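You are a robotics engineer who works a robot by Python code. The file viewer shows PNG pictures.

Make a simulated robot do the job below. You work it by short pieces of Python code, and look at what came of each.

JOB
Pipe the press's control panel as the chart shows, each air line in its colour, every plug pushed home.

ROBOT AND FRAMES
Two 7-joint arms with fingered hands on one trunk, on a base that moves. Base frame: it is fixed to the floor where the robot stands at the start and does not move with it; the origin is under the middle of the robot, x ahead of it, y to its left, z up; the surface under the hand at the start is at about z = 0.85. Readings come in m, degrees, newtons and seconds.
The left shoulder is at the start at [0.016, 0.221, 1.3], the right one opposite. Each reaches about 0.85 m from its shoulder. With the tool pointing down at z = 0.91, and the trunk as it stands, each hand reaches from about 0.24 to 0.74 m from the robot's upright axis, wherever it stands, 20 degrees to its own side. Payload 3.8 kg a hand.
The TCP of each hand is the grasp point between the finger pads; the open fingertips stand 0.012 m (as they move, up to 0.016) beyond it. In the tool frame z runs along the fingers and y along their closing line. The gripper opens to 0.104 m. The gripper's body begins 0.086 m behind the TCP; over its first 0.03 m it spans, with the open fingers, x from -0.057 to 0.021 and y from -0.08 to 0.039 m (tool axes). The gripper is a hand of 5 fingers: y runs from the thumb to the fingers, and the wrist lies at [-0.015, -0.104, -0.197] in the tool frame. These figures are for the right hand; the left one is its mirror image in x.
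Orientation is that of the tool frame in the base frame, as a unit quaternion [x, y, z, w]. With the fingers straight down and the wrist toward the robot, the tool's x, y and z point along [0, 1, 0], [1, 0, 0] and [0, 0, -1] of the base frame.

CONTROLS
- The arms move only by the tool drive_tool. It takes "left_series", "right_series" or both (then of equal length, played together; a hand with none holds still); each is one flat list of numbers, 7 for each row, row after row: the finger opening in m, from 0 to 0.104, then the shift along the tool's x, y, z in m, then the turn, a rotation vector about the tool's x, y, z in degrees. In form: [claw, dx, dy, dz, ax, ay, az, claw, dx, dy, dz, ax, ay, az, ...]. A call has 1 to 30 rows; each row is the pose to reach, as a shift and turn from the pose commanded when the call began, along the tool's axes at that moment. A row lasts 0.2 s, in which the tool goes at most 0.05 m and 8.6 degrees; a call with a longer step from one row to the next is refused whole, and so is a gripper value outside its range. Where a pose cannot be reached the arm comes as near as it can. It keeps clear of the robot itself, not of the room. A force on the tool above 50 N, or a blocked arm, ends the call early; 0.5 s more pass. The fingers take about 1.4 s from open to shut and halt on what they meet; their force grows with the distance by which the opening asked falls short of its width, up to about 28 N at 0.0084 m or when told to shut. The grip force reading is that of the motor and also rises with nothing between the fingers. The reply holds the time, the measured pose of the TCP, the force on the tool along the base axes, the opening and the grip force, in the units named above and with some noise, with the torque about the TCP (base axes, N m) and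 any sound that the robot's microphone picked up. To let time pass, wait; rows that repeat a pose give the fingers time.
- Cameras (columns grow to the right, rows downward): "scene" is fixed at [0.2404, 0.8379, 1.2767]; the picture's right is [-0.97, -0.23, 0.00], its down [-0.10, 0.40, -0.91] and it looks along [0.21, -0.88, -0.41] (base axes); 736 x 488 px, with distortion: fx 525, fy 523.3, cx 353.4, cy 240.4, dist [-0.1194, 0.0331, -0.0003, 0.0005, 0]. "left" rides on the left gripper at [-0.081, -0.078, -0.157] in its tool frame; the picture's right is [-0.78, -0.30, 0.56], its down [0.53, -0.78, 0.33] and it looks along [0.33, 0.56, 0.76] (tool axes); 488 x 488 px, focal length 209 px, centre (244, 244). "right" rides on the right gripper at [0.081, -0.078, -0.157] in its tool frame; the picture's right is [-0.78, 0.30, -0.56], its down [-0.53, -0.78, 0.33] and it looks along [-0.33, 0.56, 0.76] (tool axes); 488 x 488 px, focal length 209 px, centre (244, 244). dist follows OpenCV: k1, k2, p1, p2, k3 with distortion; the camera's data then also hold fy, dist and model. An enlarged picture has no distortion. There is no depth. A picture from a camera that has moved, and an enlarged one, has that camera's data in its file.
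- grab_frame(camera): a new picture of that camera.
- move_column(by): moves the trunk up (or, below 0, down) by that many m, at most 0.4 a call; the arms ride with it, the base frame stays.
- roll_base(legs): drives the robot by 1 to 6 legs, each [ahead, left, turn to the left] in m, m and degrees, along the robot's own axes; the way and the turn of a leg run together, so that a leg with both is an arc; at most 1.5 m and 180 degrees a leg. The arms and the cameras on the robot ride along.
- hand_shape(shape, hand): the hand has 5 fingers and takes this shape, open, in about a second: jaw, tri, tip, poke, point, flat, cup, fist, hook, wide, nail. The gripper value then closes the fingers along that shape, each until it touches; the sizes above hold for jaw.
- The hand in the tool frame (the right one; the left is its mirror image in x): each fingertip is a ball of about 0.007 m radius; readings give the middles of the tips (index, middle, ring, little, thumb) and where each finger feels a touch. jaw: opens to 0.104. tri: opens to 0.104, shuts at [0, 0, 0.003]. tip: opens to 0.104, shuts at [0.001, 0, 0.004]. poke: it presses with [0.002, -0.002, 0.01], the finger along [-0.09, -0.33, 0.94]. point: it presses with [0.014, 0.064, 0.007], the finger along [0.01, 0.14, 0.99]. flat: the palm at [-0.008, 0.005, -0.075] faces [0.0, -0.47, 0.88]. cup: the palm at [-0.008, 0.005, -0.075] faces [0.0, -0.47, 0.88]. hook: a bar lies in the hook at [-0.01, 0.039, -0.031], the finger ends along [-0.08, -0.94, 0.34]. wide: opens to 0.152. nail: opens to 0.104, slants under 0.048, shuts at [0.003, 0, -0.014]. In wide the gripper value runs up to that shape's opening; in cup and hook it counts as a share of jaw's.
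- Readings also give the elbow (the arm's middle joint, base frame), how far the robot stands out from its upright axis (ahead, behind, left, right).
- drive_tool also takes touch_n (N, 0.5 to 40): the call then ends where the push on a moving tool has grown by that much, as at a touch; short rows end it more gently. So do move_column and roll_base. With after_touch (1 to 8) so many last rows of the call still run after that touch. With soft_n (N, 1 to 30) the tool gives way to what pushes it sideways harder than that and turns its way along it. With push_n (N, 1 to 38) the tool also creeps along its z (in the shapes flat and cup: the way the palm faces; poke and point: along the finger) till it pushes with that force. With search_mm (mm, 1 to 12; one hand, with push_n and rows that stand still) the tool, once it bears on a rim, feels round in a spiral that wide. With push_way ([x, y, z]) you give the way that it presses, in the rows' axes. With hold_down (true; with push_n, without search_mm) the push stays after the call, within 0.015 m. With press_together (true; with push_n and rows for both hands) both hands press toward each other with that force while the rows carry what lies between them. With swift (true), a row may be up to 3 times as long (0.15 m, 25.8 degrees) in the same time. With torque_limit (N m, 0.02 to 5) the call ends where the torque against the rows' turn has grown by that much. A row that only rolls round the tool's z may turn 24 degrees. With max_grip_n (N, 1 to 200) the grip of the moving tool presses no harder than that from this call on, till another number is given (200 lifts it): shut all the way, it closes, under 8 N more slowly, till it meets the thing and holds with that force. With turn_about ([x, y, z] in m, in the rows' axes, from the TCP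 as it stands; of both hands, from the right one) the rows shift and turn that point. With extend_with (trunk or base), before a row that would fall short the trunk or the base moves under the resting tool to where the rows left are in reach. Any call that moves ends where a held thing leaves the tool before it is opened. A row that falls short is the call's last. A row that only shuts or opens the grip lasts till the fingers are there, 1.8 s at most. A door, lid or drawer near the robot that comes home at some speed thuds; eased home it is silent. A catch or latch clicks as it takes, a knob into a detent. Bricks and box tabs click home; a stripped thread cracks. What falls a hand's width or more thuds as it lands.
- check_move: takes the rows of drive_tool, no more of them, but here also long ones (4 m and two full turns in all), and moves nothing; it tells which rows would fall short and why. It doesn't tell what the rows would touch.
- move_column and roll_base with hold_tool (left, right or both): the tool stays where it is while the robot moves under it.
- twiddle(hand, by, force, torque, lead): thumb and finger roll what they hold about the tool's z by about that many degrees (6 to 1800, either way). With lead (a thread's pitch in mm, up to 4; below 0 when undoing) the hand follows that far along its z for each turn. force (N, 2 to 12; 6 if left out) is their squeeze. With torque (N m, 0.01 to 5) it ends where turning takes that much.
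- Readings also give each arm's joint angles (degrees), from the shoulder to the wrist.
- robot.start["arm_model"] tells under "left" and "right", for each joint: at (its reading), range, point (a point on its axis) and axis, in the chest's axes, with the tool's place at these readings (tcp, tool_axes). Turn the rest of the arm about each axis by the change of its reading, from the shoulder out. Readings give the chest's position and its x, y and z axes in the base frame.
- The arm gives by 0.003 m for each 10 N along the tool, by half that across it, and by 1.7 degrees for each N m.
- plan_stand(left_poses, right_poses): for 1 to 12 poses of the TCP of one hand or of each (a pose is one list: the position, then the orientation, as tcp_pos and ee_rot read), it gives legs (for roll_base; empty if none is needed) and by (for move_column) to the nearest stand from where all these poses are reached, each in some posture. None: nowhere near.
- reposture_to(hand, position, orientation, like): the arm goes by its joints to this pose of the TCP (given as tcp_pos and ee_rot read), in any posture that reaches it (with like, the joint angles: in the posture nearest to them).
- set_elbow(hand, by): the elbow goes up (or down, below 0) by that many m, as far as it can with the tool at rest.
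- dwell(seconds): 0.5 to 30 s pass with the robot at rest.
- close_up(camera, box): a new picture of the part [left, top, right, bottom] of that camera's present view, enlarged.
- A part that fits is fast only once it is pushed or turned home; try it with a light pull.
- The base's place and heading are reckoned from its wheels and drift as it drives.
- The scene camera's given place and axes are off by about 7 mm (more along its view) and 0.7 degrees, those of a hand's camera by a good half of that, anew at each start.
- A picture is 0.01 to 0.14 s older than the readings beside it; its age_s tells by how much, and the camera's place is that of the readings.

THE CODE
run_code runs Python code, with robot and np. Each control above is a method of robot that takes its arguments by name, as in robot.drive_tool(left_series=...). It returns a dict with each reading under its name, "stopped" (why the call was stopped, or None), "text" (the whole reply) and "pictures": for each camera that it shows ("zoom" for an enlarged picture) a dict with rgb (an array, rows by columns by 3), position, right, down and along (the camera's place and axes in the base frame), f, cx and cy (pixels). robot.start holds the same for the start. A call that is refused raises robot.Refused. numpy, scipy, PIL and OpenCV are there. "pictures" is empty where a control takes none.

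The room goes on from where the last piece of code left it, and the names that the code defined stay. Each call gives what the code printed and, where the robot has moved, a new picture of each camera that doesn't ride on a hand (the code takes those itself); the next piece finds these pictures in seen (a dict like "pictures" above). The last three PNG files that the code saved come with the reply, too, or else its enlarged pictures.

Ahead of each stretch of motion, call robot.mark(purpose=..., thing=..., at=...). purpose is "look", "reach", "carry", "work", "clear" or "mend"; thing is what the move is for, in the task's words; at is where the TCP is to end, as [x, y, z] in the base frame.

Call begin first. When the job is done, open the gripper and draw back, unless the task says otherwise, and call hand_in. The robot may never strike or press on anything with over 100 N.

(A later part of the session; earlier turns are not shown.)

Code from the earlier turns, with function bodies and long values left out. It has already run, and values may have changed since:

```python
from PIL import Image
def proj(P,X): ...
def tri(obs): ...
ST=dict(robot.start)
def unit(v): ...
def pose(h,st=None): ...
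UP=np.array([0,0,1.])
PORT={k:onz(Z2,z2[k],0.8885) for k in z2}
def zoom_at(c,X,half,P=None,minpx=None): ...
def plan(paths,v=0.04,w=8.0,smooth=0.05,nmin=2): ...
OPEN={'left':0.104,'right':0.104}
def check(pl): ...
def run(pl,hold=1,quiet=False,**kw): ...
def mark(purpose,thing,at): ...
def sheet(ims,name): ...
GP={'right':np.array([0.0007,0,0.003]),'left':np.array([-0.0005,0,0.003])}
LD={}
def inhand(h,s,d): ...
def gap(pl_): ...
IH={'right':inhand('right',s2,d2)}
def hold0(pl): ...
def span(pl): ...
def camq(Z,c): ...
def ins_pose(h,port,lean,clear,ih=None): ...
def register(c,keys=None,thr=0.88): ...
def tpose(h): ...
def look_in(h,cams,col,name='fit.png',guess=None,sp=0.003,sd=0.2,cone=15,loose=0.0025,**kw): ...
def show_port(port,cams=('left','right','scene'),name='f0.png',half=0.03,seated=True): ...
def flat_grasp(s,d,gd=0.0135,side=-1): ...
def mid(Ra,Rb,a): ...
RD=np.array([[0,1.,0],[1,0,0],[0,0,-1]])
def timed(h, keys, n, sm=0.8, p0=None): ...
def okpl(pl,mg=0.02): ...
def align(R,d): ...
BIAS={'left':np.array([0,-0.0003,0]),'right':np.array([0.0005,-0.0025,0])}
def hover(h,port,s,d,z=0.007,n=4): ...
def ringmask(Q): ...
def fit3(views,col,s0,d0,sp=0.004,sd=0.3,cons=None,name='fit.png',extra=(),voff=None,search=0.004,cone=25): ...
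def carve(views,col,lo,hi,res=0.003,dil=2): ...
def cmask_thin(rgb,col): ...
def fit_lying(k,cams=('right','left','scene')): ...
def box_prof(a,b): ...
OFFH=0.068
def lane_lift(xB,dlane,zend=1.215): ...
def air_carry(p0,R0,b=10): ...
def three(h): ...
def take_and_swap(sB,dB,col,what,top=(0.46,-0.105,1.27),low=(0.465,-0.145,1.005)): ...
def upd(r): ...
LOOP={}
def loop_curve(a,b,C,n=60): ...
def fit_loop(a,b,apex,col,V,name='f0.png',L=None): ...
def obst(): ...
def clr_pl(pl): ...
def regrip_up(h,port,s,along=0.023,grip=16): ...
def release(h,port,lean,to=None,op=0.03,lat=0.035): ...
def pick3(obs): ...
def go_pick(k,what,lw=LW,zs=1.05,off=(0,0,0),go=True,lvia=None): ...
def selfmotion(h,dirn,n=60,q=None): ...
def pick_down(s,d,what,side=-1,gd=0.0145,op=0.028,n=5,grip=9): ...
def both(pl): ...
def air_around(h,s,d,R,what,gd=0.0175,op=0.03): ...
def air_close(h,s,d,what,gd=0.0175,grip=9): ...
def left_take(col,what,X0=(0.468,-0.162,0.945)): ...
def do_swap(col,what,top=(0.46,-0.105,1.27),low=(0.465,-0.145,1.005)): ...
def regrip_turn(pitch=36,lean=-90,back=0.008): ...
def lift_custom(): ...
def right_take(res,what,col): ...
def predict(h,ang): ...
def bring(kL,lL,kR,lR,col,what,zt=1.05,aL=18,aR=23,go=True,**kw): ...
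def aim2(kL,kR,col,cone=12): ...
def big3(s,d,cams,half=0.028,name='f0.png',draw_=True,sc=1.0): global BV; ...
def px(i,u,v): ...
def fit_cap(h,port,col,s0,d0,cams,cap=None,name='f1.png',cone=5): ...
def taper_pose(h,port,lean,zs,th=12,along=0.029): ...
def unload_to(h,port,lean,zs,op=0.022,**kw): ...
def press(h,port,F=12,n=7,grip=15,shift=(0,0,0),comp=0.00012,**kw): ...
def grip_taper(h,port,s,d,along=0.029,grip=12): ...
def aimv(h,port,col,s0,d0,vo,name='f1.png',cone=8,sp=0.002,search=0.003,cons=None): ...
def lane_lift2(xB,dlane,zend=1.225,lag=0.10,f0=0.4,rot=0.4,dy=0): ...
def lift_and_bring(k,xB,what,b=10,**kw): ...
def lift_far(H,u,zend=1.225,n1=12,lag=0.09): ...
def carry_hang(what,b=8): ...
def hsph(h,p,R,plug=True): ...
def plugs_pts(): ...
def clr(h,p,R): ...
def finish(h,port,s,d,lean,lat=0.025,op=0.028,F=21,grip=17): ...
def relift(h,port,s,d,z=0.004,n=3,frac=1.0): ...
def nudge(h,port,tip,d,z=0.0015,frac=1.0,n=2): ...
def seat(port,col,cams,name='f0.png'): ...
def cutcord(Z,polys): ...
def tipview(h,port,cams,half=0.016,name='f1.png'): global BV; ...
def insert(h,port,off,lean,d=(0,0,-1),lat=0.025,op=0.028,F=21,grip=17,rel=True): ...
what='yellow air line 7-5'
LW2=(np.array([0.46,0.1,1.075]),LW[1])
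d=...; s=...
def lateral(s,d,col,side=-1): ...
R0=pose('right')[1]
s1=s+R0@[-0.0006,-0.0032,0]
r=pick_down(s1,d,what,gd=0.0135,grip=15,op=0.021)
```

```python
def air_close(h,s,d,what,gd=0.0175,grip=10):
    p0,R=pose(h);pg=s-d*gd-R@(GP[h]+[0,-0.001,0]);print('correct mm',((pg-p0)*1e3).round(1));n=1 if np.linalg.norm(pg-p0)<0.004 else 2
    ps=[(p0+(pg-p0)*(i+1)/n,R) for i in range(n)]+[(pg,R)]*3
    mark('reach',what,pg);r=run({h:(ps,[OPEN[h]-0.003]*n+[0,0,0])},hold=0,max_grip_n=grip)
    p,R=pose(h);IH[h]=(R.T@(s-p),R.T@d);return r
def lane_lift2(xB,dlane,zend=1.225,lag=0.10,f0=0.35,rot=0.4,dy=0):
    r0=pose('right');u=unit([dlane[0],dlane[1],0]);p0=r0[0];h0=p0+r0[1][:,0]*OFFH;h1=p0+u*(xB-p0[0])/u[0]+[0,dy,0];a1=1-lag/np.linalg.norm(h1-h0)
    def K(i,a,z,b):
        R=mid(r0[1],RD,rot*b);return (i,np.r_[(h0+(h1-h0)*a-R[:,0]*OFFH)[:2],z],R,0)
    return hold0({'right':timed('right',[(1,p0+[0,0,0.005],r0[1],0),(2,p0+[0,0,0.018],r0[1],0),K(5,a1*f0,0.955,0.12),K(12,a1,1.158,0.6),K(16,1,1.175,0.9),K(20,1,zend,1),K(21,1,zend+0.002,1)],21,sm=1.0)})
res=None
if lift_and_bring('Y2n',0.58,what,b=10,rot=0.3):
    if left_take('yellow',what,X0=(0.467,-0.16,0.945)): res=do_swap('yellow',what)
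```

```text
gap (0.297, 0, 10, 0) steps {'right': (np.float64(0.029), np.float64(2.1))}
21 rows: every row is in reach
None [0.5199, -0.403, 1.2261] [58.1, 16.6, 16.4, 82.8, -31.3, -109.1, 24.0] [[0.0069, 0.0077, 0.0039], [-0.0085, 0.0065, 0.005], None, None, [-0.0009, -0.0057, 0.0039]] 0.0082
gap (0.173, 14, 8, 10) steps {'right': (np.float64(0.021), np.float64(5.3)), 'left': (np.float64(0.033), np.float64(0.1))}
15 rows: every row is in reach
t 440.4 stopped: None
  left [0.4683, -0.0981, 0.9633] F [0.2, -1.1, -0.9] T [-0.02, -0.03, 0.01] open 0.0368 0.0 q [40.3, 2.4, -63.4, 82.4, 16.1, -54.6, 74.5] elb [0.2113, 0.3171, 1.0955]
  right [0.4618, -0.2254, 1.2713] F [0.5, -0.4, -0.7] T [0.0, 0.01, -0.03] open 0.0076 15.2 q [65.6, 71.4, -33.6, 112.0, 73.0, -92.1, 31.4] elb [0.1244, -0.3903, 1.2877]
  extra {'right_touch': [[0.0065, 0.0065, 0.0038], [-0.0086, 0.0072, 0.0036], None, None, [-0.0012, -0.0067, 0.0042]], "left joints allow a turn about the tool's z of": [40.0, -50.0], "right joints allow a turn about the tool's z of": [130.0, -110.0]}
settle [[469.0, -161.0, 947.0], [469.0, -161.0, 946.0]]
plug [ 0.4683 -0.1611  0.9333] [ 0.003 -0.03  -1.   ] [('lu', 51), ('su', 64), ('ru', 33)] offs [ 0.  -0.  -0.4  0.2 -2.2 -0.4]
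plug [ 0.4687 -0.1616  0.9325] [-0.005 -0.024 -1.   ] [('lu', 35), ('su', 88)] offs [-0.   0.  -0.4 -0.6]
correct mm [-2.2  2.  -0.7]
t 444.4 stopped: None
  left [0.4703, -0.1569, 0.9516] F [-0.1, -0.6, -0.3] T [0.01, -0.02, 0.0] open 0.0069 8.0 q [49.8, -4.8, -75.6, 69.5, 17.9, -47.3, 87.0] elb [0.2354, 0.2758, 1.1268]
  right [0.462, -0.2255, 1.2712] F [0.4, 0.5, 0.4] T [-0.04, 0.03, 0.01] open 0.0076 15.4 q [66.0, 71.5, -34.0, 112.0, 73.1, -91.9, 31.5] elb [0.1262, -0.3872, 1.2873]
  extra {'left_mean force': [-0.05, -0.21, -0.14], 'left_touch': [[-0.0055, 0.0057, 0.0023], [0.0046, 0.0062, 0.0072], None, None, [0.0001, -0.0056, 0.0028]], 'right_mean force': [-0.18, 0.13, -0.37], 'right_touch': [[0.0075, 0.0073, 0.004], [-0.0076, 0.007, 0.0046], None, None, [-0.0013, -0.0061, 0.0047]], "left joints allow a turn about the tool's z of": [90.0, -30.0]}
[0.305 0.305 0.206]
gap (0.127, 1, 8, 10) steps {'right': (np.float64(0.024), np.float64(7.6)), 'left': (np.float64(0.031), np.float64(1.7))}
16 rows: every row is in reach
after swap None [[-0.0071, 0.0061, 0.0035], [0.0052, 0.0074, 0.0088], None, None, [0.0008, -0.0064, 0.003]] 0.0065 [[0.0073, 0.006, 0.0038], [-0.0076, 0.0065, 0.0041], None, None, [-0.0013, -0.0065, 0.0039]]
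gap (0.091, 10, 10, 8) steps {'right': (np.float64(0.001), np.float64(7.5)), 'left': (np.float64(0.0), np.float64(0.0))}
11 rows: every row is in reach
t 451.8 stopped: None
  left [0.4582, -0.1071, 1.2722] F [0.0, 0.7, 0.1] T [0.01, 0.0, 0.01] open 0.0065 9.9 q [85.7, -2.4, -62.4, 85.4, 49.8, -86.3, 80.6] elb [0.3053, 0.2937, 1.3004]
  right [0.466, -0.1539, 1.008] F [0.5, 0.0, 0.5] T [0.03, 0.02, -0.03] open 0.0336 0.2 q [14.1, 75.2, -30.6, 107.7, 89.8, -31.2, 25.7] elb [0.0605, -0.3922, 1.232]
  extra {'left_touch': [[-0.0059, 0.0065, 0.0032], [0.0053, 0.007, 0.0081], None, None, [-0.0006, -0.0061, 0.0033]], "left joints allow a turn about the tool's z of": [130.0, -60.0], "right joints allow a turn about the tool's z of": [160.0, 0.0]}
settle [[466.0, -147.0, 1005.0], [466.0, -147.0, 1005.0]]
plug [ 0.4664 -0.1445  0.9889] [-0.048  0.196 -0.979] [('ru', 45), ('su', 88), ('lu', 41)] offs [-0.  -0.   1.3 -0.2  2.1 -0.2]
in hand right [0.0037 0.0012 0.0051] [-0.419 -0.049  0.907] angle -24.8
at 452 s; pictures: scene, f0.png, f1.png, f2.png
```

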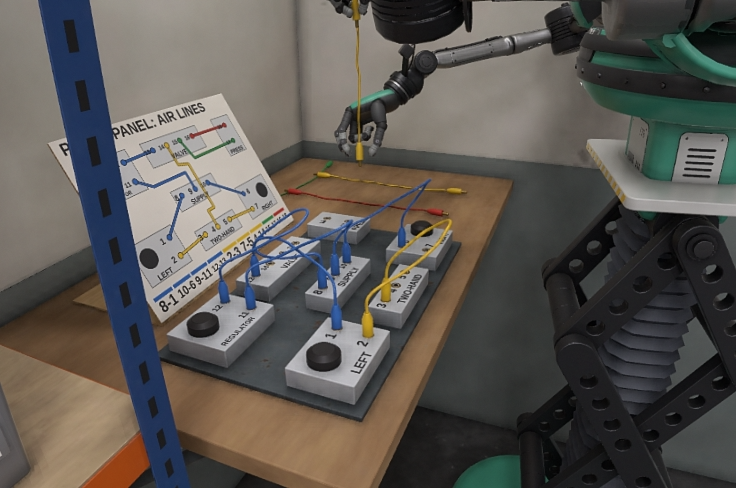

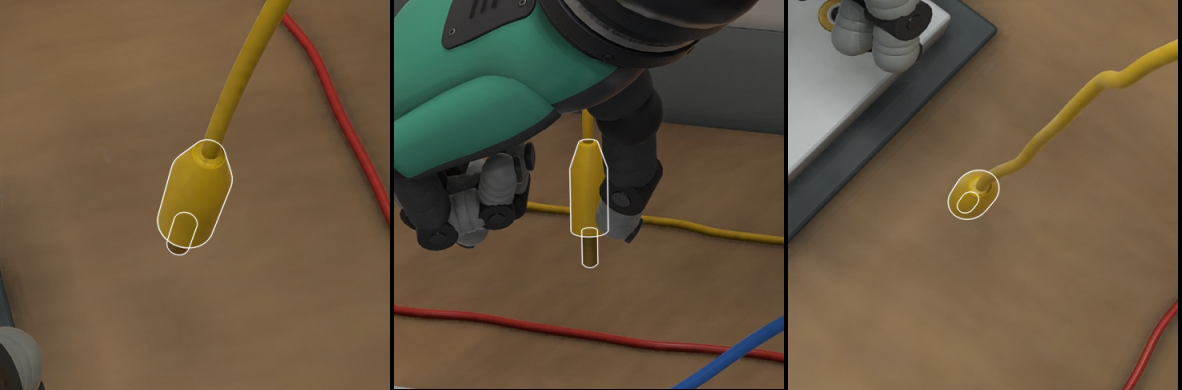

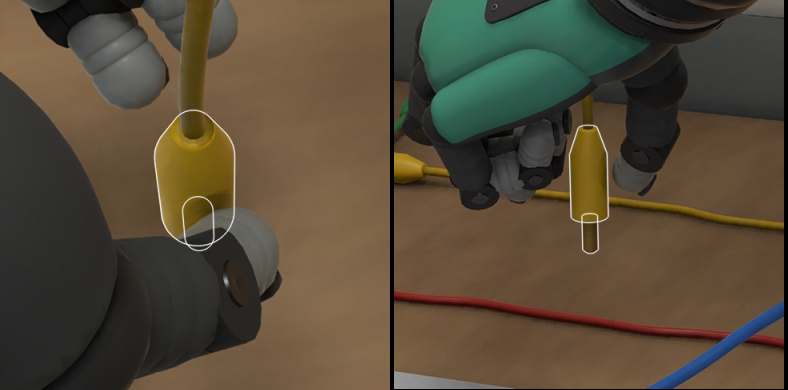

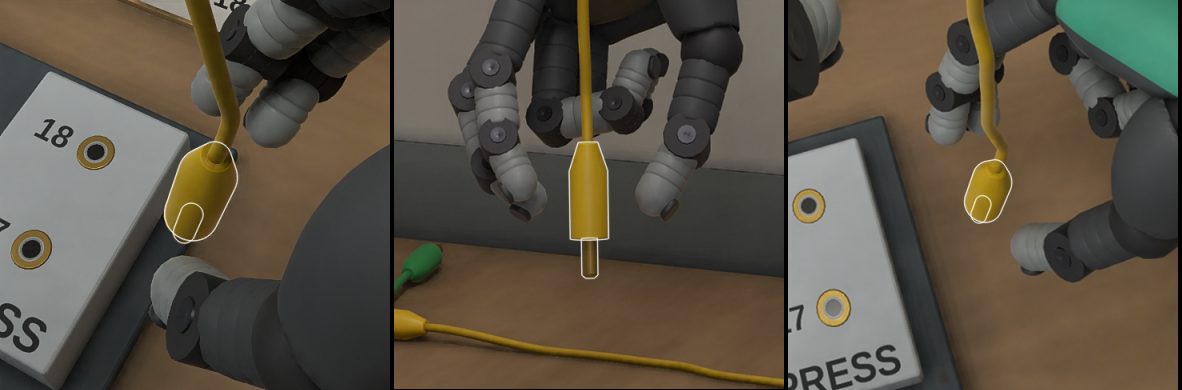

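```python
print(right_take(res,what,'yellow'))
keep=dict(IH);predict('left',20);predict('right',22)
for ln in(45,62,80): print('L',ln,clr('left',*ins_pose('left',5,ln,-0.018)))
for ln in(-60,-75,-90,-105,-120): print('R',ln,clr('right',*ins_pose('right',7,ln,-0.018)))
for lL in(45,55,62,75):
    print(lL,[(lR,gap({'left':([ins_pose('left',5,lL,0)],[0]),'right':([ins_pose('right',7,lR,0)],[0])})[0]) for lR in(-75,-85,-95,-105)])
IH.update(keep);print(LOOP[(10,6)][::5].round(3))
```

```text
t 454.3 stopped: None
  left [0.4582, -0.1071, 1.2722] F [-0.3, -0.1, -0.5] T [0.01, -0.03, 0.0] open 0.0054 9.4 q [85.7, -2.4, -62.4, 85.4, 49.7, -86.3, 80.6] elb [0.3053, 0.2937, 1.3004]
  right [0.4683, -0.1499, 1.0118] F [0.3, 0.4, 0.1] T [0.0, 0.01, 0.02] open 0.0066 8.9 q [12.7, 71.8, -27.8, 102.8, 103.5, -33.9, 16.3] elb [0.0627, -0.3863, 1.2174]
  extra {'left_mean force': [-0.06, 0.09, -0.4], 'left_touch': [[-0.0063, 0.0052, 0.0036], [0.0042, 0.0064, 0.0077], None, None, [-0.0003, -0.0052, 0.0021]], 'right_mean force': [-0.11, -0.04, -0.09], 'right_touch': [[0.0042, 0.0024, 0.0006], [-0.0077, 0.0065, 0.003], None, None, [-0.0018, -0.0068, 0.0026]], "left joints allow a turn about the tool's z of": [130.0, -60.0], "right joints allow a turn about the tool's z of": [180.0, -120.0]}
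plug [ 0.4678 -0.1439  0.9902] [-0.092  0.321 -0.942] [('ru', 22), ('su', 59), ('lu', 24)] offs [-0.  -0.  -0.9  0.7  0.8 -1.8]
  in hand right [-0.0108  0.0005  0.0197] [-0.429 -0.047  0.902] angle -25.4 touch along/radial [(np.float64(-23.8), np.float64(5.4)), (np.float64(-16.7), np.float64(6.8)), (np.float64(-19.0), np.float64(8.3))]
plug [ 0.4585 -0.11    1.2532] [-0.046 -0.031 -0.998] [('lu', 26), ('su', 56)] offs [-0.  -0.  -0.7  0.8]
  in hand left [0.0053 0.0006 0.0184] [ 0.388 -0.043  0.921] angle 22.9 touch along/radial [(np.float64(-18.4), np.float64(6.3)), (np.float64(-10.6), np.float64(6.2)), (np.float64(-17.0), np.float64(6.6))]
True
L 45 (-0.002, 1, [0.309, 0.194, 0.982], 'plugs 0.036')
L 62 (-0.017, 1, [0.296, 0.194, 0.992], 'plugs 0.033')
L 80 (-0.025, 1, [0.284, 0.196, 0.999], 'plugs 0.025')
R -60 (-0.013, 3, [0.345, 0.02, 0.956], 'plugs 0.002')
R -75 (-0.005, 13, [0.345, 0.02, 0.956], 'plugs 0.003')
R -90 (-0.001, 13, [0.345, 0.02, 0.956], 'plugs 0.010')
R -105 (0.005, 11, [0.352, 0.016, 0.937], 'plugs 0.012')
R -120 (0.009, 11, [0.352, 0.016, 0.937], 'plugs 0.011')
45 [(-75, 0.059), (-85, 0.064), (-95, 0.062), (-105, 0.046)]
55 [(-75, 0.064), (-85, 0.063), (-95, 0.046), (-105, 0.029)]
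62 [(-75, 0.066), (-85, 0.051), (-95, 0.034), (-105, 0.017)]
75 [(-75, 0.045), (-85, 0.029), (-95, 0.012), (-105, -0.005)]
[[0.433 0.093 0.919]
 [0.433 0.092 0.932]
 [0.426 0.086 0.947]
 [0.4   0.08  0.963]
 [0.366 0.078 0.983]
 [0.335 0.079 1.007]
 [0.315 0.074 1.022]
 [0.31  0.054 1.018]
 [0.318 0.035 1.   ]
 [0.334 0.025 0.977]
 [0.348 0.019 0.951]
 [0.354 0.015 0.929]]
at 454 s; pictures: scene, f0.png, f1.png
```

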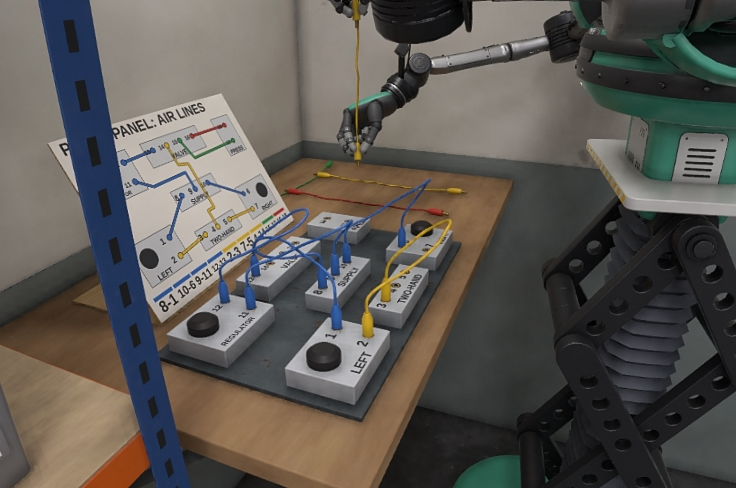

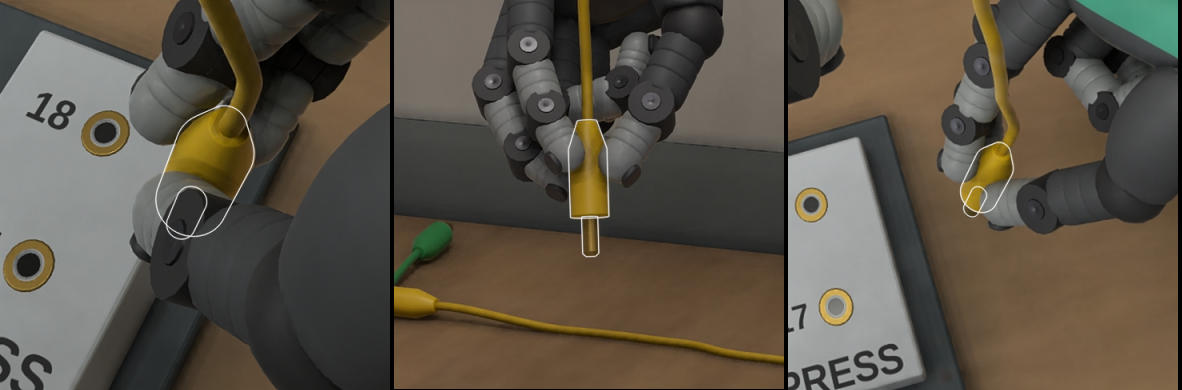

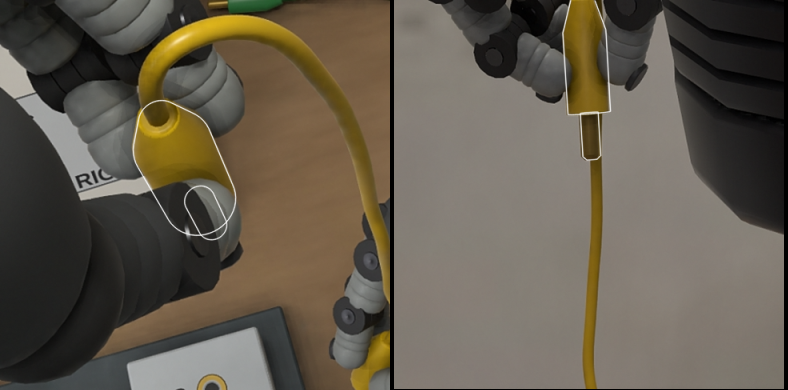

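```python
def custom(kL,lL,kR,lR,viaL,viaR,aL=19,aR=22,clear=0.013):
    keep=dict(IH);predict('left',aL);predict('right',aR);out={}
    for h,k,ln,via in(('left',kL,lL,viaL),('right',kR,lR,viaR)):
        p,R=ins_pose(h,k,ln,clear);p=p-BIAS[h];q0=pose(h)
        out[h]=[(t,np.array(x,float) if ab else p+x,mid(q0[1],R,fr),0) for t,x,fr,ab in via]+[(1,p,R,0)]
    pl=hold0(plan(out,v=0.033,w=7,smooth=0.05));print('span',span(pl))
    for h in pl: print(h,[clr(h,*q)[0] for q in pl[h][0]],clr(h,*pl[h][0][-1]))
    P=dict(IH);IH.update(keep);return pl,P
pl,P=custom(5,48,7,-95,[(0.35,(0.41,0.02,1.195),0.6,1),(0.68,(0.005,0.025,0.14),1,0)],[(0.35,(0.375,-0.13,1.005),0.7,1),(0.68,(-0.012,-0.065,0.05),1,0),(0.86,(-0.006,-0.02,0.028),1,0)])
print(okpl(pl));print(np.array([np.r_[a[0],b[0]] for a,b in zip(pl['left'][0],pl['right'][0])]).round(3))
def reach_seat(pl,dz=0.04):
    return check({h:(list(ps[:-1:2])+[ps[-1],(ps[-1][0]-UP*dz,ps[-1][1])],[0]*(len(ps[:-1:2])+2)) for h,(ps,os) in pl.items()})
reach_seat(pl)
```

```text
span [0.26 0.26 0.09]
left [0.296, 0.271, 0.244, 0.217, 0.191, 0.165, 0.137, 0.111, 0.087, 0.067, 0.055, 0.047, 0.03, 0.019, 0.01, 0.011, 0.011] (0.011, 13, [0.366, 0.078, 0.983], 'plugs 0.062')
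right [0.186, 0.175, 0.165, 0.156, 0.147, 0.137, 0.122, 0.104, 0.088, 0.072, 0.057, 0.042, 0.027, 0.012, 0.003, -0.006, -0.008] (-0.008, 11, [0.34, 0.023, 0.966], 'plugs 0.023')
gap (0.052, 16, 8, 8) steps {'left': (np.float64(0.031), np.float64(4.4)), 'right': (np.float64(0.021), np.float64(3.2))}
17 rows: right hand would fall short: row 10, 11, 12, 13, 14 (row 10: joint 4 at its end (1 is at the shoulder); short by 0.009 m and 1.0 degrees; another posture of the arm reaches the last pose; with extend_with the robot looks for a place from which the rows are in reach)
False
[[ 0.454 -0.096  1.265  0.46  -0.148  1.011]
 [ 0.445 -0.073  1.251  0.443 -0.145  1.01 ]
 [ 0.436 -0.048  1.236  0.425 -0.141  1.009]
 [ 0.426 -0.023  1.221  0.406 -0.137  1.007]
 [ 0.416  0.002  1.205  0.388 -0.132  1.006]
 [ 0.406  0.025  1.188  0.372 -0.123  1.004]
 [ 0.395  0.046  1.168  0.358 -0.11   1.   ]
 [ 0.383  0.065  1.147  0.345 -0.095  0.997]
 [ 0.371  0.085  1.126  0.332 -0.079  0.993]
 [ 0.36   0.105  1.105  0.319 -0.064  0.99 ]
 [ 0.348  0.122  1.083  0.307 -0.048  0.986]
 [ 0.341  0.132  1.055  0.3   -0.03   0.979]
 [ 0.338  0.129  1.024  0.3   -0.012  0.971]
 [ 0.337  0.124  0.994  0.303  0.004  0.961]
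 [ 0.336  0.118  0.964  0.306  0.016  0.949]
 [ 0.335  0.114  0.942  0.308  0.023  0.939]
 [ 0.335  0.112  0.931  0.309  0.027  0.934]]
10 rows: right hand would fall short: row 6, 7, 8 (row 6: joint 4 at its end (1 is at the shoulder); short by 0.028 m and 2.0 degrees; another posture of the arm reaches the last pose; with extend_with the robot looks for a place from which the rows are in reach)
at 454 s; pictures: scene
```

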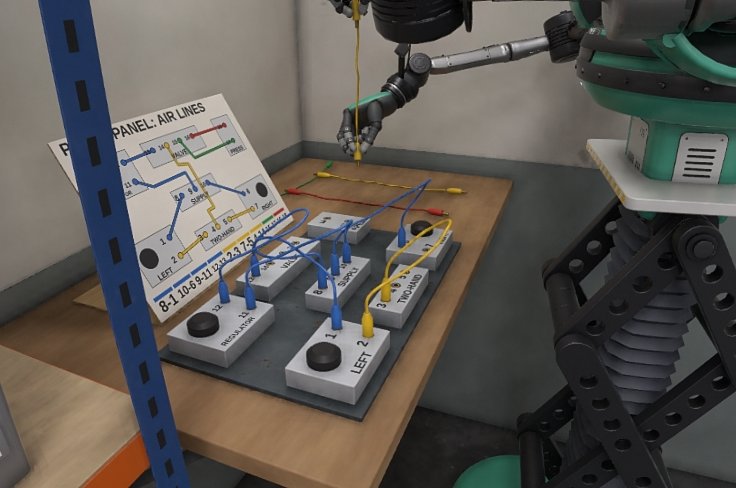

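```python
for lR,fr in[(-85,0.7),(-78,0.9),(-70,1.0)]:
    pl,P=custom(5,50,7,lR,[(0.35,(0.41,0.02,1.195),0.6,1),(0.68,(0.005,0.025,0.14),1,0)],[(0.35,(0.395,-0.115,1.0),fr,1),(0.68,(0.004,-0.055,0.04),1,0),(0.86,(-0.003,-0.017,0.022),1,0)])
    print(lR,okpl(pl),reach_seat(pl))
```

```text
span [0.26 0.26 0.09]
left [0.296, 0.271, 0.244, 0.217, 0.191, 0.165, 0.137, 0.111, 0.087, 0.067, 0.055, 0.047, 0.03, 0.019, 0.011, 0.012, 0.012] (0.012, 13, [0.366, 0.078, 0.983], 'plugs 0.062')
right [0.186, 0.174, 0.162, 0.151, 0.14, 0.126, 0.11, 0.092, 0.074, 0.057, 0.042, 0.029, 0.016, 0.006, -0.004, -0.008, -0.005] (-0.005, 11, [0.34, 0.023, 0.966], 'plugs 0.022')
gap (0.064, 16, 7, 7) steps {'left': (np.float64(0.031), np.float64(4.2)), 'right': (np.float64(0.021), np.float64(3.2))}
17 rows: every row is in reach
10 rows: every row is in reach
-85 True True
span [0.26 0.26 0.09]
left [0.296, 0.271, 0.244, 0.217, 0.191, 0.165, 0.137, 0.111, 0.087, 0.067, 0.055, 0.047, 0.03, 0.019, 0.011, 0.012, 0.012] (0.012, 13, [0.366, 0.078, 0.983], 'plugs 0.062')
right [0.186, 0.175, 0.163, 0.152, 0.142, 0.127, 0.109, 0.091, 0.073, 0.056, 0.042, 0.028, 0.014, 0.006, -0.007, -0.006, -0.002] (-0.002, 11, [0.34, 0.023, 0.966], 'plugs 0.021')
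gap (0.06, 16, 7, 7) steps {'left': (np.float64(0.031), np.float64(4.2)), 'right': (np.float64(0.021), np.float64(4.6))}
17 rows: every row is in reach
10 rows: every row is in reach
-78 True True
span [0.26  0.26  0.091]
left [0.296, 0.271, 0.244, 0.217, 0.191, 0.165, 0.137, 0.111, 0.087, 0.067, 0.055, 0.047, 0.03, 0.019, 0.011, 0.012, 0.012] (0.012, 13, [0.366, 0.078, 0.983], 'plugs 0.062')
right [0.186, 0.175, 0.164, 0.153, 0.141, 0.125, 0.107, 0.089, 0.072, 0.055, 0.041, 0.026, 0.013, 0.002, -0.011, -0.003, -0.005] (-0.005, 12, [0.345, 0.02, 0.956], 'plugs 0.021')
gap (0.057, 16, 7, 7) steps {'left': (np.float64(0.031), np.float64(4.2)), 'right': (np.float64(0.021), np.float64(5.9))}
17 rows: every row is in reach
10 rows: every row is in reach
-70 True True
at 454 s; pictures: scene
```

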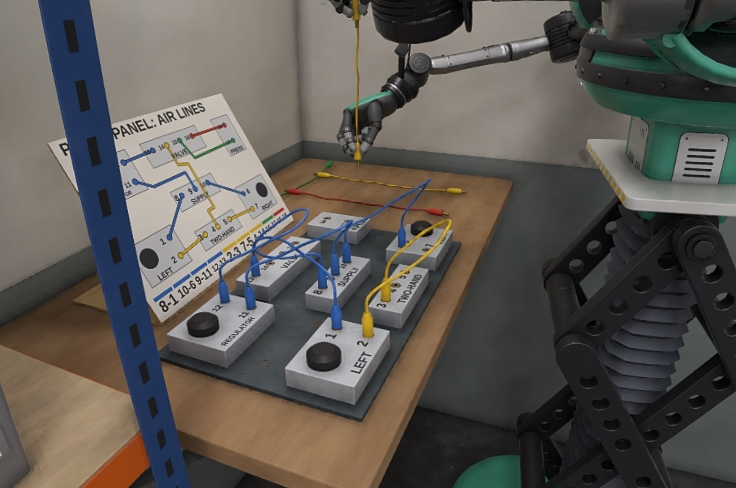

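```python
pl,P=custom(5,50,7,-82,[(0.35,(0.41,0.02,1.195),0.6,1),(0.68,(0.005,0.025,0.14),1,0)],[(0.35,(0.395,-0.115,1.0),0.8,1),(0.68,(0.004,-0.055,0.04),1,0),(0.86,(-0.003,-0.017,0.022),1,0)],clear=0.011)
def both_views(names=('f0.png','f1.png'),draw_=False):
    global BVS
    BVS={}
    for h,nm in zip(('left','right'),names):
        o='right' if h=='left' else 'left';p,R=tpose(h);a,b=IH[h];big3(p+R@a,R@b,[h,o,'scene'],name=nm,draw_=draw_);BVS[h]=list(BV)
if okpl(pl):
    IH.update(P);mark('carry',what,pl['right'][0][-1][0]);r=run(pl,hold=2)
    out=aim2(5,7,'yellow',18)
```

```text
span [0.26 0.26 0.09]
left [0.296, 0.271, 0.244, 0.217, 0.191, 0.164, 0.137, 0.11, 0.086, 0.066, 0.054, 0.047, 0.03, 0.019, 0.011, 0.013, 0.012] (0.012, 13, [0.366, 0.078, 0.983], 'plugs 0.060')
right [0.186, 0.175, 0.163, 0.152, 0.14, 0.127, 0.109, 0.091, 0.073, 0.057, 0.042, 0.029, 0.015, 0.007, -0.005, -0.006, -0.003] (-0.003, 11, [0.34, 0.023, 0.966], 'plugs 0.020')
gap (0.062, 16, 7, 7) steps {'left': (np.float64(0.031), np.float64(4.2)), 'right': (np.float64(0.021), np.float64(3.8))}
17 rows: every row is in reach
t 458.6 stopped: None
  left [0.3356, 0.1133, 0.9281] F [0.0, 0.9, -0.3] T [-0.03, 0.04, -0.03] open 0.004 6.8 q [36.9, 50.0, -71.0, 119.9, 46.0, -42.0, 33.5] elb [0.145, 0.5301, 1.1495]
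  right [0.3086, 0.0251, 0.9314] F [0.6, -0.1, 0.0] T [-0.02, -0.06, 0.02] open 0.0054 9.2 q [-0.1, 58.2, -44.4, 135.9, 11.9, -49.0, 68.9] elb [0.0348, -0.3499, 1.1408]
  extra {'left_mean force': [0.13, 0.08, -0.29], 'left_touch': [[-0.006, 0.0056, 0.0032], [0.0055, 0.0062, 0.006], None, None, [-0.0007, -0.006, 0.0029]], 'right_mean force': [-0.07, 0.04, -0.2], 'right_touch': [[0.0044, 0.0033, 0.0014], [-0.0084, 0.0061, 0.004], None, None, [-0.0007, -0.0068, 0.0024]], "left joints allow a turn about the tool's z of": [190.0, -140.0], "right joints allow a turn about the tool's z of": [80.0, -40.0]}
left ports [4, 17, 18] max err mm 0.03 tcp true-read mm [ 0.7  1.1 -0.5]
right ports [14, 15, 16] max err mm 0.04 tcp true-read mm [ 0.9 -2.4 -0.2]
plug [0.3362 0.1095 0.913 ] [ 0.031 -0.027 -0.999] [('lu', 16), ('ru', 20), ('su', 8)] offs [ 0.  -0.  -0.2  0.  -0.6 -0.1]
  in hand left [0.0013 0.0024 0.0151] [ 0.328 -0.003  0.945] angle 19.2 touch along/radial [(np.float64(-13.7), np.float64(4.3)), (np.float64(-7.2), np.float64(7.9)), (np.float64(-12.2), np.float64(8.7))]
  tip-port mm [ 2.1 -0.5 14.2] tilt 2.4
plug [0.3107 0.0235 0.9075] [-0.034  0.109 -0.993] [('ru', 8), ('lu', 25), ('su', 46)] offs [-0.   0.  -0.1  0.1 -0.1 -0.1]
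  in hand right [-0.0083  0.0003  0.0222] [-0.266 -0.061  0.962] angle -15.4 touch along/radial [(np.float64(-23.6), np.float64(6.9)), (np.float64(-17.8), np.float64(6.9)), (np.float64(-20.6), np.float64(8.6))]
  tip-port mm [-0.5  2.5  8.8] tilt 6.6
at 459 s; pictures: scene, f0.png, f1.png
```

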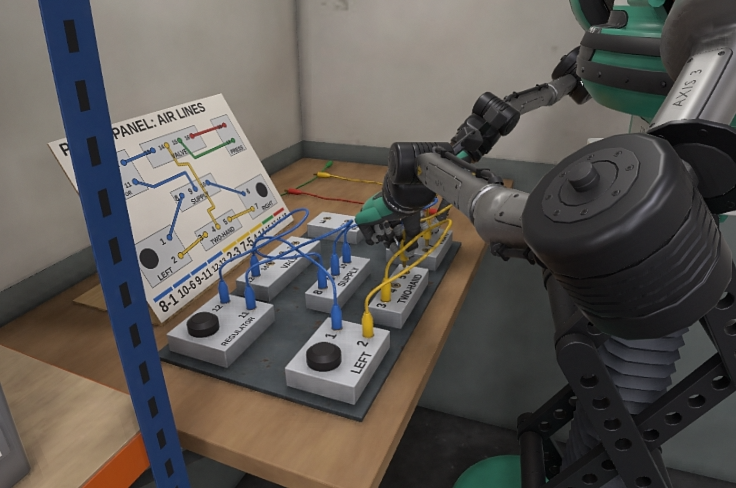

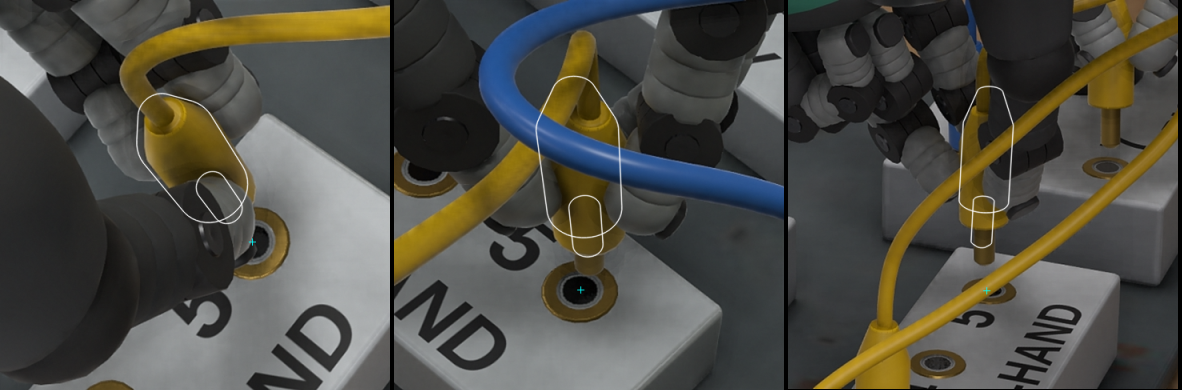

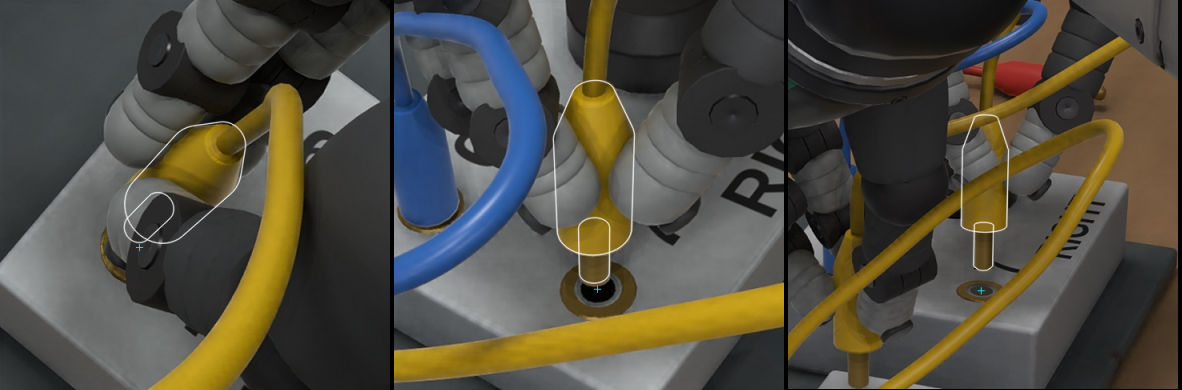

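```python
(sL,dL),(sR,dR)=out
big3(PORT[5]+[0,0,0.018],np.array([0,0,-1.]),['left','right','scene'],name='f0.png',draw_=False)
```

```text
at 459 s; pictures: f0.png
```

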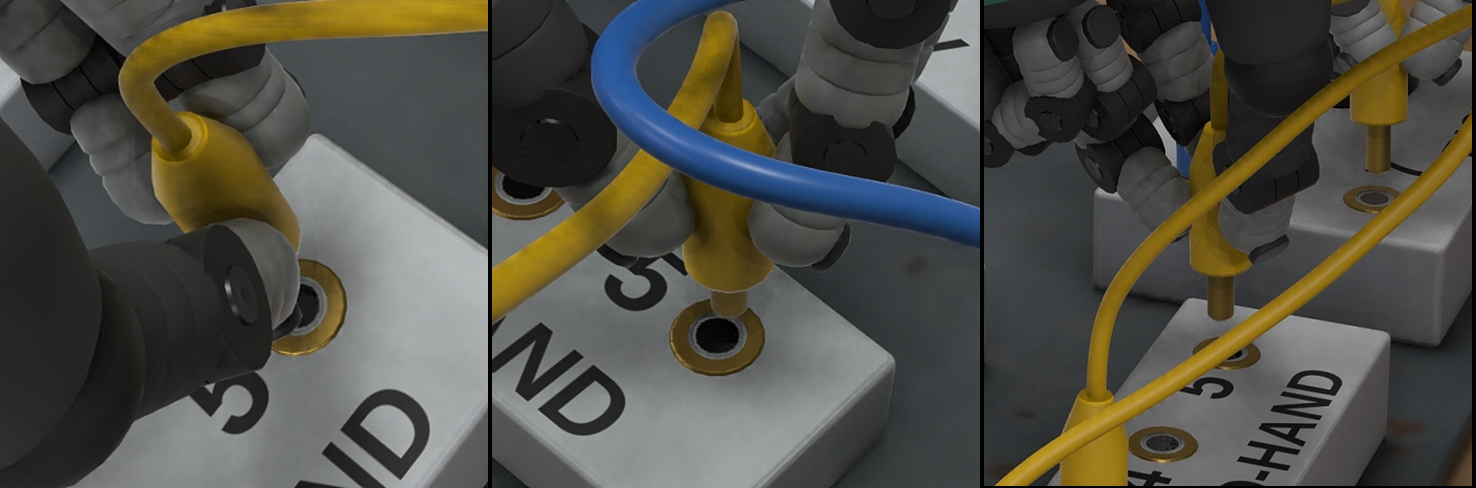

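```python
def manual(h,port,tips,caps):
    tip,e1=tri([px(*a) for a in tips]);cap,e2=tri([px(*a) for a in caps]);d=unit(tip-cap);s=tip-d*0.014;p,R=tpose(h);IH[h]=(R.T@(s-p),R.T@d)
    print('tip-port',((tip-PORT[port])*1e3).round(1),'d',d.round(3),'len %.1f'%(np.linalg.norm(tip-cap)*1e3),'err',(np.r_[e1,e2]*1e3).round(1),IH[h]);return s,d
sL,dL=manual('left',5,[(1,729,304),(2,1220,316)],[(0,180,135),(1,729,117),(2,1221,127)])
pl={'left':hover('left',5,sL,dL,0.003),'right':hover('right',7,sR,dR,0.004)}
if okpl(pl) and np.linalg.norm(sL+dL*0.014-PORT[5])<0.014:
    mark('carry',what,pl['left'][0][-1][0]);r=run(pl,hold=1)
    register('left');register('right');tipview('left',5,['left','right','scene'],name='f0.png');BV5=list(BV);tipview('right',7,['right','left','scene'],name='f1.png')
```

```text
tip-port [ 1.7 -0.9  8.7] d [-0.02   0.002 -1.   ] len 47.1 err [0.2 0.2 0.4 0.6 0.2] (array([0.0028, 0.0029, 0.0205]), array([ 0.3181, -0.0607,  0.9461]))
gap (0.055, 3, 8, 8) steps {'left': (np.float64(0.002), np.float64(0.4)), 'right': (np.float64(0.002), np.float64(2.5))}
4 rows: every row is in reach
t 459.7 stopped: None
  left [0.3324, 0.1131, 0.9201] F [0.1, -0.4, 0.0] T [-0.02, 0.02, 0.01] open 0.0039 7.1 q [35.4, 50.4, -71.1, 120.2, 43.5, -40.5, 34.0] elb [0.1408, 0.5382, 1.1489]
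  right [0.3086, 0.0273, 0.9243] F [-0.2, -1.6, -0.2] T [0.0, 0.0, 0.01] open 0.0051 8.9 q [0.7, 54.2, -47.0, 136.3, 5.2, -56.6, 66.6] elb [0.0336, -0.3382, 1.1245]
  extra {'left_touch': [[-0.0058, 0.0061, 0.0028], [0.0062, 0.0056, 0.0053], None, None, [0.0009, -0.006, 0.0029]], 'right_touch': [[0.0038, 0.0015, 0.0006], [-0.0077, 0.0067, 0.0045], None, None, [-0.0012, -0.0055, 0.0021]], "left joints allow a turn about the tool's z of": [200.0, -90.0], "right joints allow a turn about the tool's z of": [80.0, -40.0]}
left ports [4, 17, 18] max err mm 0.02 tcp true-read mm [0.1 1.4 0.5]
right ports [14, 15, 16] max err mm 0.04 tcp true-read mm [-0.2 -1.9 -1.7]
left hole px 269 245 px/mm 14.7 elev 64
right hole px 710 239 px/mm 14.2 elev 58
scene hole px 1229 266 px/mm 8.9 elev 28
right hole px 217 232 px/mm 14.6 elev 65
left hole px 749 257 px/mm 14.0 elev 55
scene hole px 1228 265 px/mm 8.2 elev 26
at 460 s; pictures: scene, f0.png, f1.png
```

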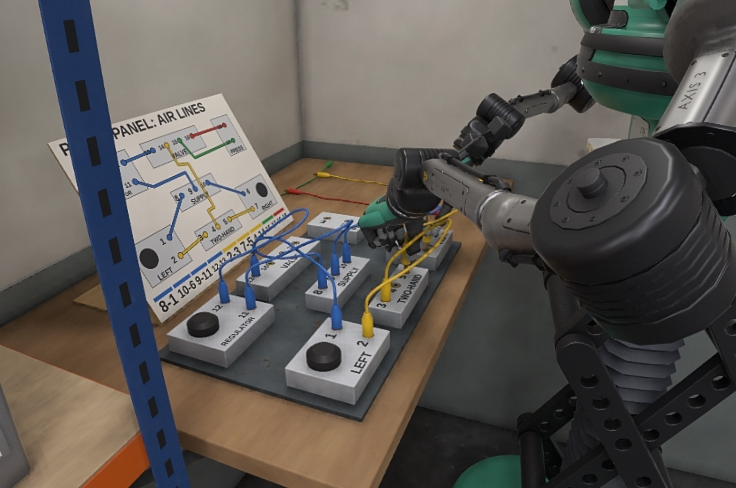

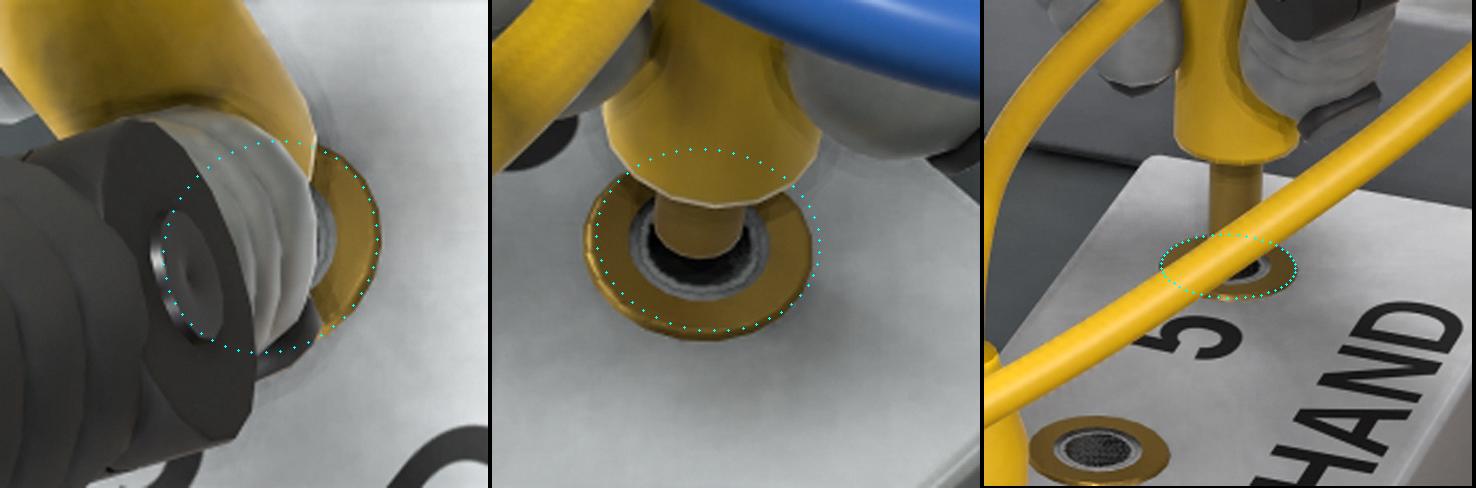

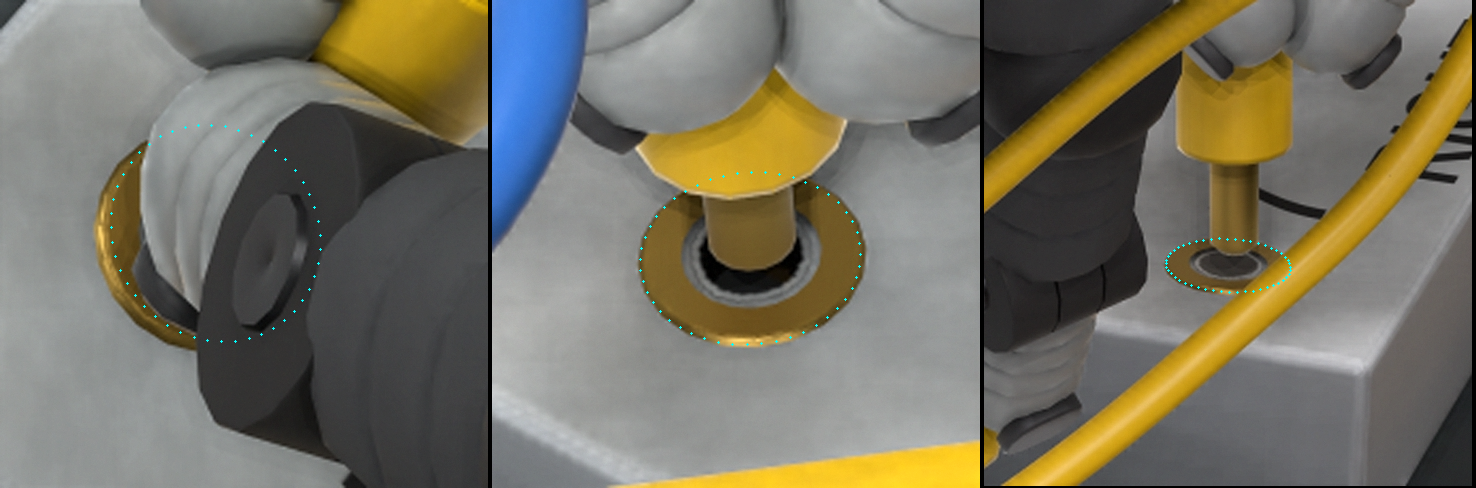

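```python
def tipoff(port,obs,B=None):
    B=B or BV;o=[]
    for i,(u,v),hole in obs:
        Q,c0=B[i];uv=np.array([u-492*i+c0,v],float)
        if hole is not None: uv+=proj(Q,PORT[port])-np.array([hole[0]-492*i+c0,hole[1]])
        o.append((Q,uv))
    X,e=tri(o);print('port',port,'tip mm',((X-PORT[port])*1e3).round(1),'err',(np.array(e)*1e3).round(2));return (X-PORT[port])*1e3
o5=tipoff(5,[(1,(699,222),(699,242)),(2,(1235,246),None)],BV5)
o7=tipoff(7,[(1,(751,236),(752,257)),(2,(1234,245),None)])
def release(h,port,lean,to=None,op=0.03,lat=0.035,back=True):
    p,R=pose(h);l=np.array([np.cos(np.radians(lean)),np.sin(np.radians(lean)),0]);f=ST[h+'_force'][2]*0.0005
    p=p+[0,0,f];pre=[(p-UP*0.004,R),(p-UP*0.0055,R)] if back else []
    ps=pre+[(p,R)]*2+[(p+l*a*lat/0.035+UP*b,R) for a,b in[(0.002,0.002),(0.012,0.009),(0.025,0.021),(0.033,0.034),(0.035,0.042)]]
    mark('clear','plug in port %d'%port,ps[-1][0]);return run({h:(ps,[0.0]*len(pre)+[op]*7)},hold=0,quiet=True)
if np.linalg.norm(o7[:2])<2:
    ok=insert('right',7,o7,-100,op=0.024)
    register('left');register('right');show_port(7,name='f0.png');tipview('left',5,['left','right','scene'],name='f1.png')
```

```text
port 5 tip mm [-0.5  0.1  2.8] err [0.21 0.21]
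port 7 tip mm [-0.4  0.4  3.1] err [0.2 0.2]
   above seat mm 8.8
   F [-0.4, -1.4, 1.1] stop True
   above seat mm -1.1
   F [-1.9, -3.1, 19.4] snap [None, [-0.0074, 0.0079, 0.0035], None, None, [0.0011, -0.0039, 0.0019]] 0.0034
pull: F [-0.5, -0.7, -2.5] rose mm 8.2 stopped None None
DONE 7
left ports [4, 17, 18] max err mm 0.02 tcp true-read mm [0.1 1.4 0.4]
right ports [14, 15, 16] max err mm 0.03 tcp true-read mm [-0.4 -1.7  0.4]
left hole px 269 244 px/mm 14.7 elev 64
right hole px 717 252 px/mm 12.6 elev 58
scene hole px 1229 266 px/mm 8.9 elev 28
at 468 s; pictures: scene, f0.png, f1.png
```

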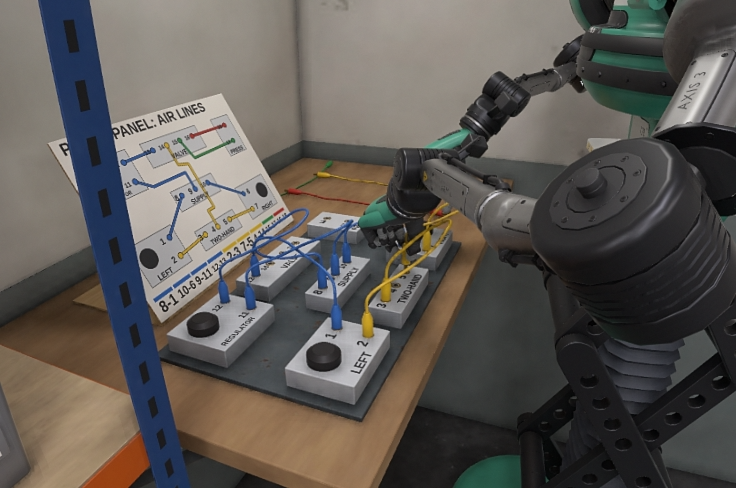

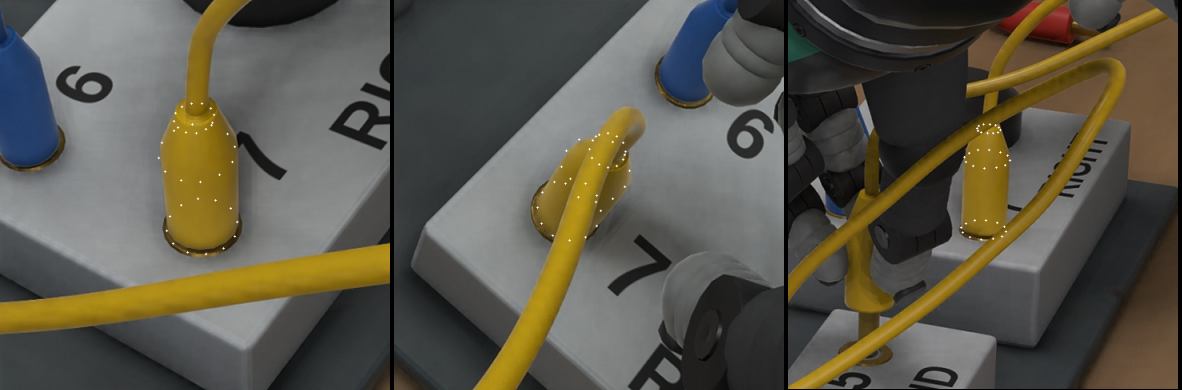

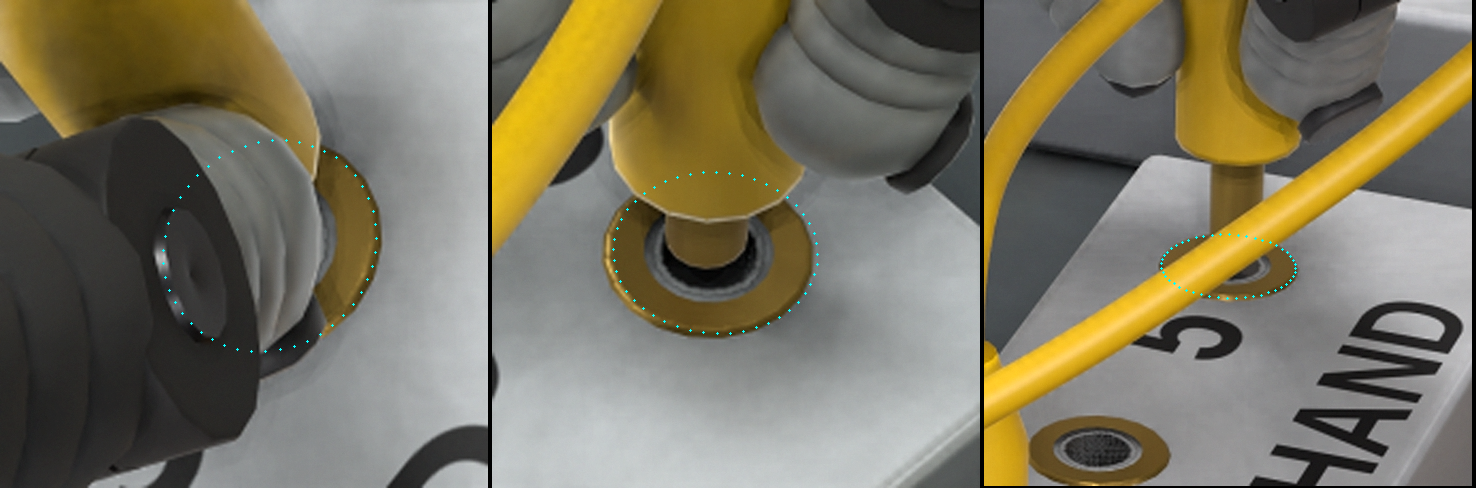

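```python
o5=tipoff(5,[(1,(707,237),(709,253)),(2,(1236,247),None)])
if np.linalg.norm(o5[:2])<2:
    ok=insert('left',5,o5,60,op=0.026,lat=0.02)
    register('left');register('right');show_port(5,name='f0.png')
    ims=[]
    for k in(7,5,3,2):
        Z=zoom_at('scene',PORT[k]+[0,0,0.004],0.012,minpx=8);Q=camq(Z,'scene');uv=proj(Q,PORT[k]);c0=int(uv[0]-170);ims.append(np.clip(Z['rgb'][:,c0:c0+340]*1.3,0,255).astype(np.uint8))
    sheet(ims,'f1.png')
```

```text
port 5 tip mm [-0.6  0.   2.7] err [0.25 0.25]
   above seat mm 8.7
   F [-0.1, 1.0, 2.1] stop True
   above seat mm -2.8
   F [-0.7, 3.1, 19.7] snap [[-0.0064, 0.005, 0.0029], [0.005, 0.0068, 0.0088], None, None, [0.0001, -0.0046, 0.0028]] 0.0034
pull: F [2.7, 1.1, -4.6] rose mm 2.8 stopped None None
DONE 5
left ports [17, 18] max err mm 0.04 tcp true-read mm [-0.2  0.1  0.5]
right ports [4, 14, 15, 16] max err mm 0.11 tcp true-read mm [ 0.3 -1.9 -0.1]
at 476 s; pictures: scene, f0.png, f1.png
```

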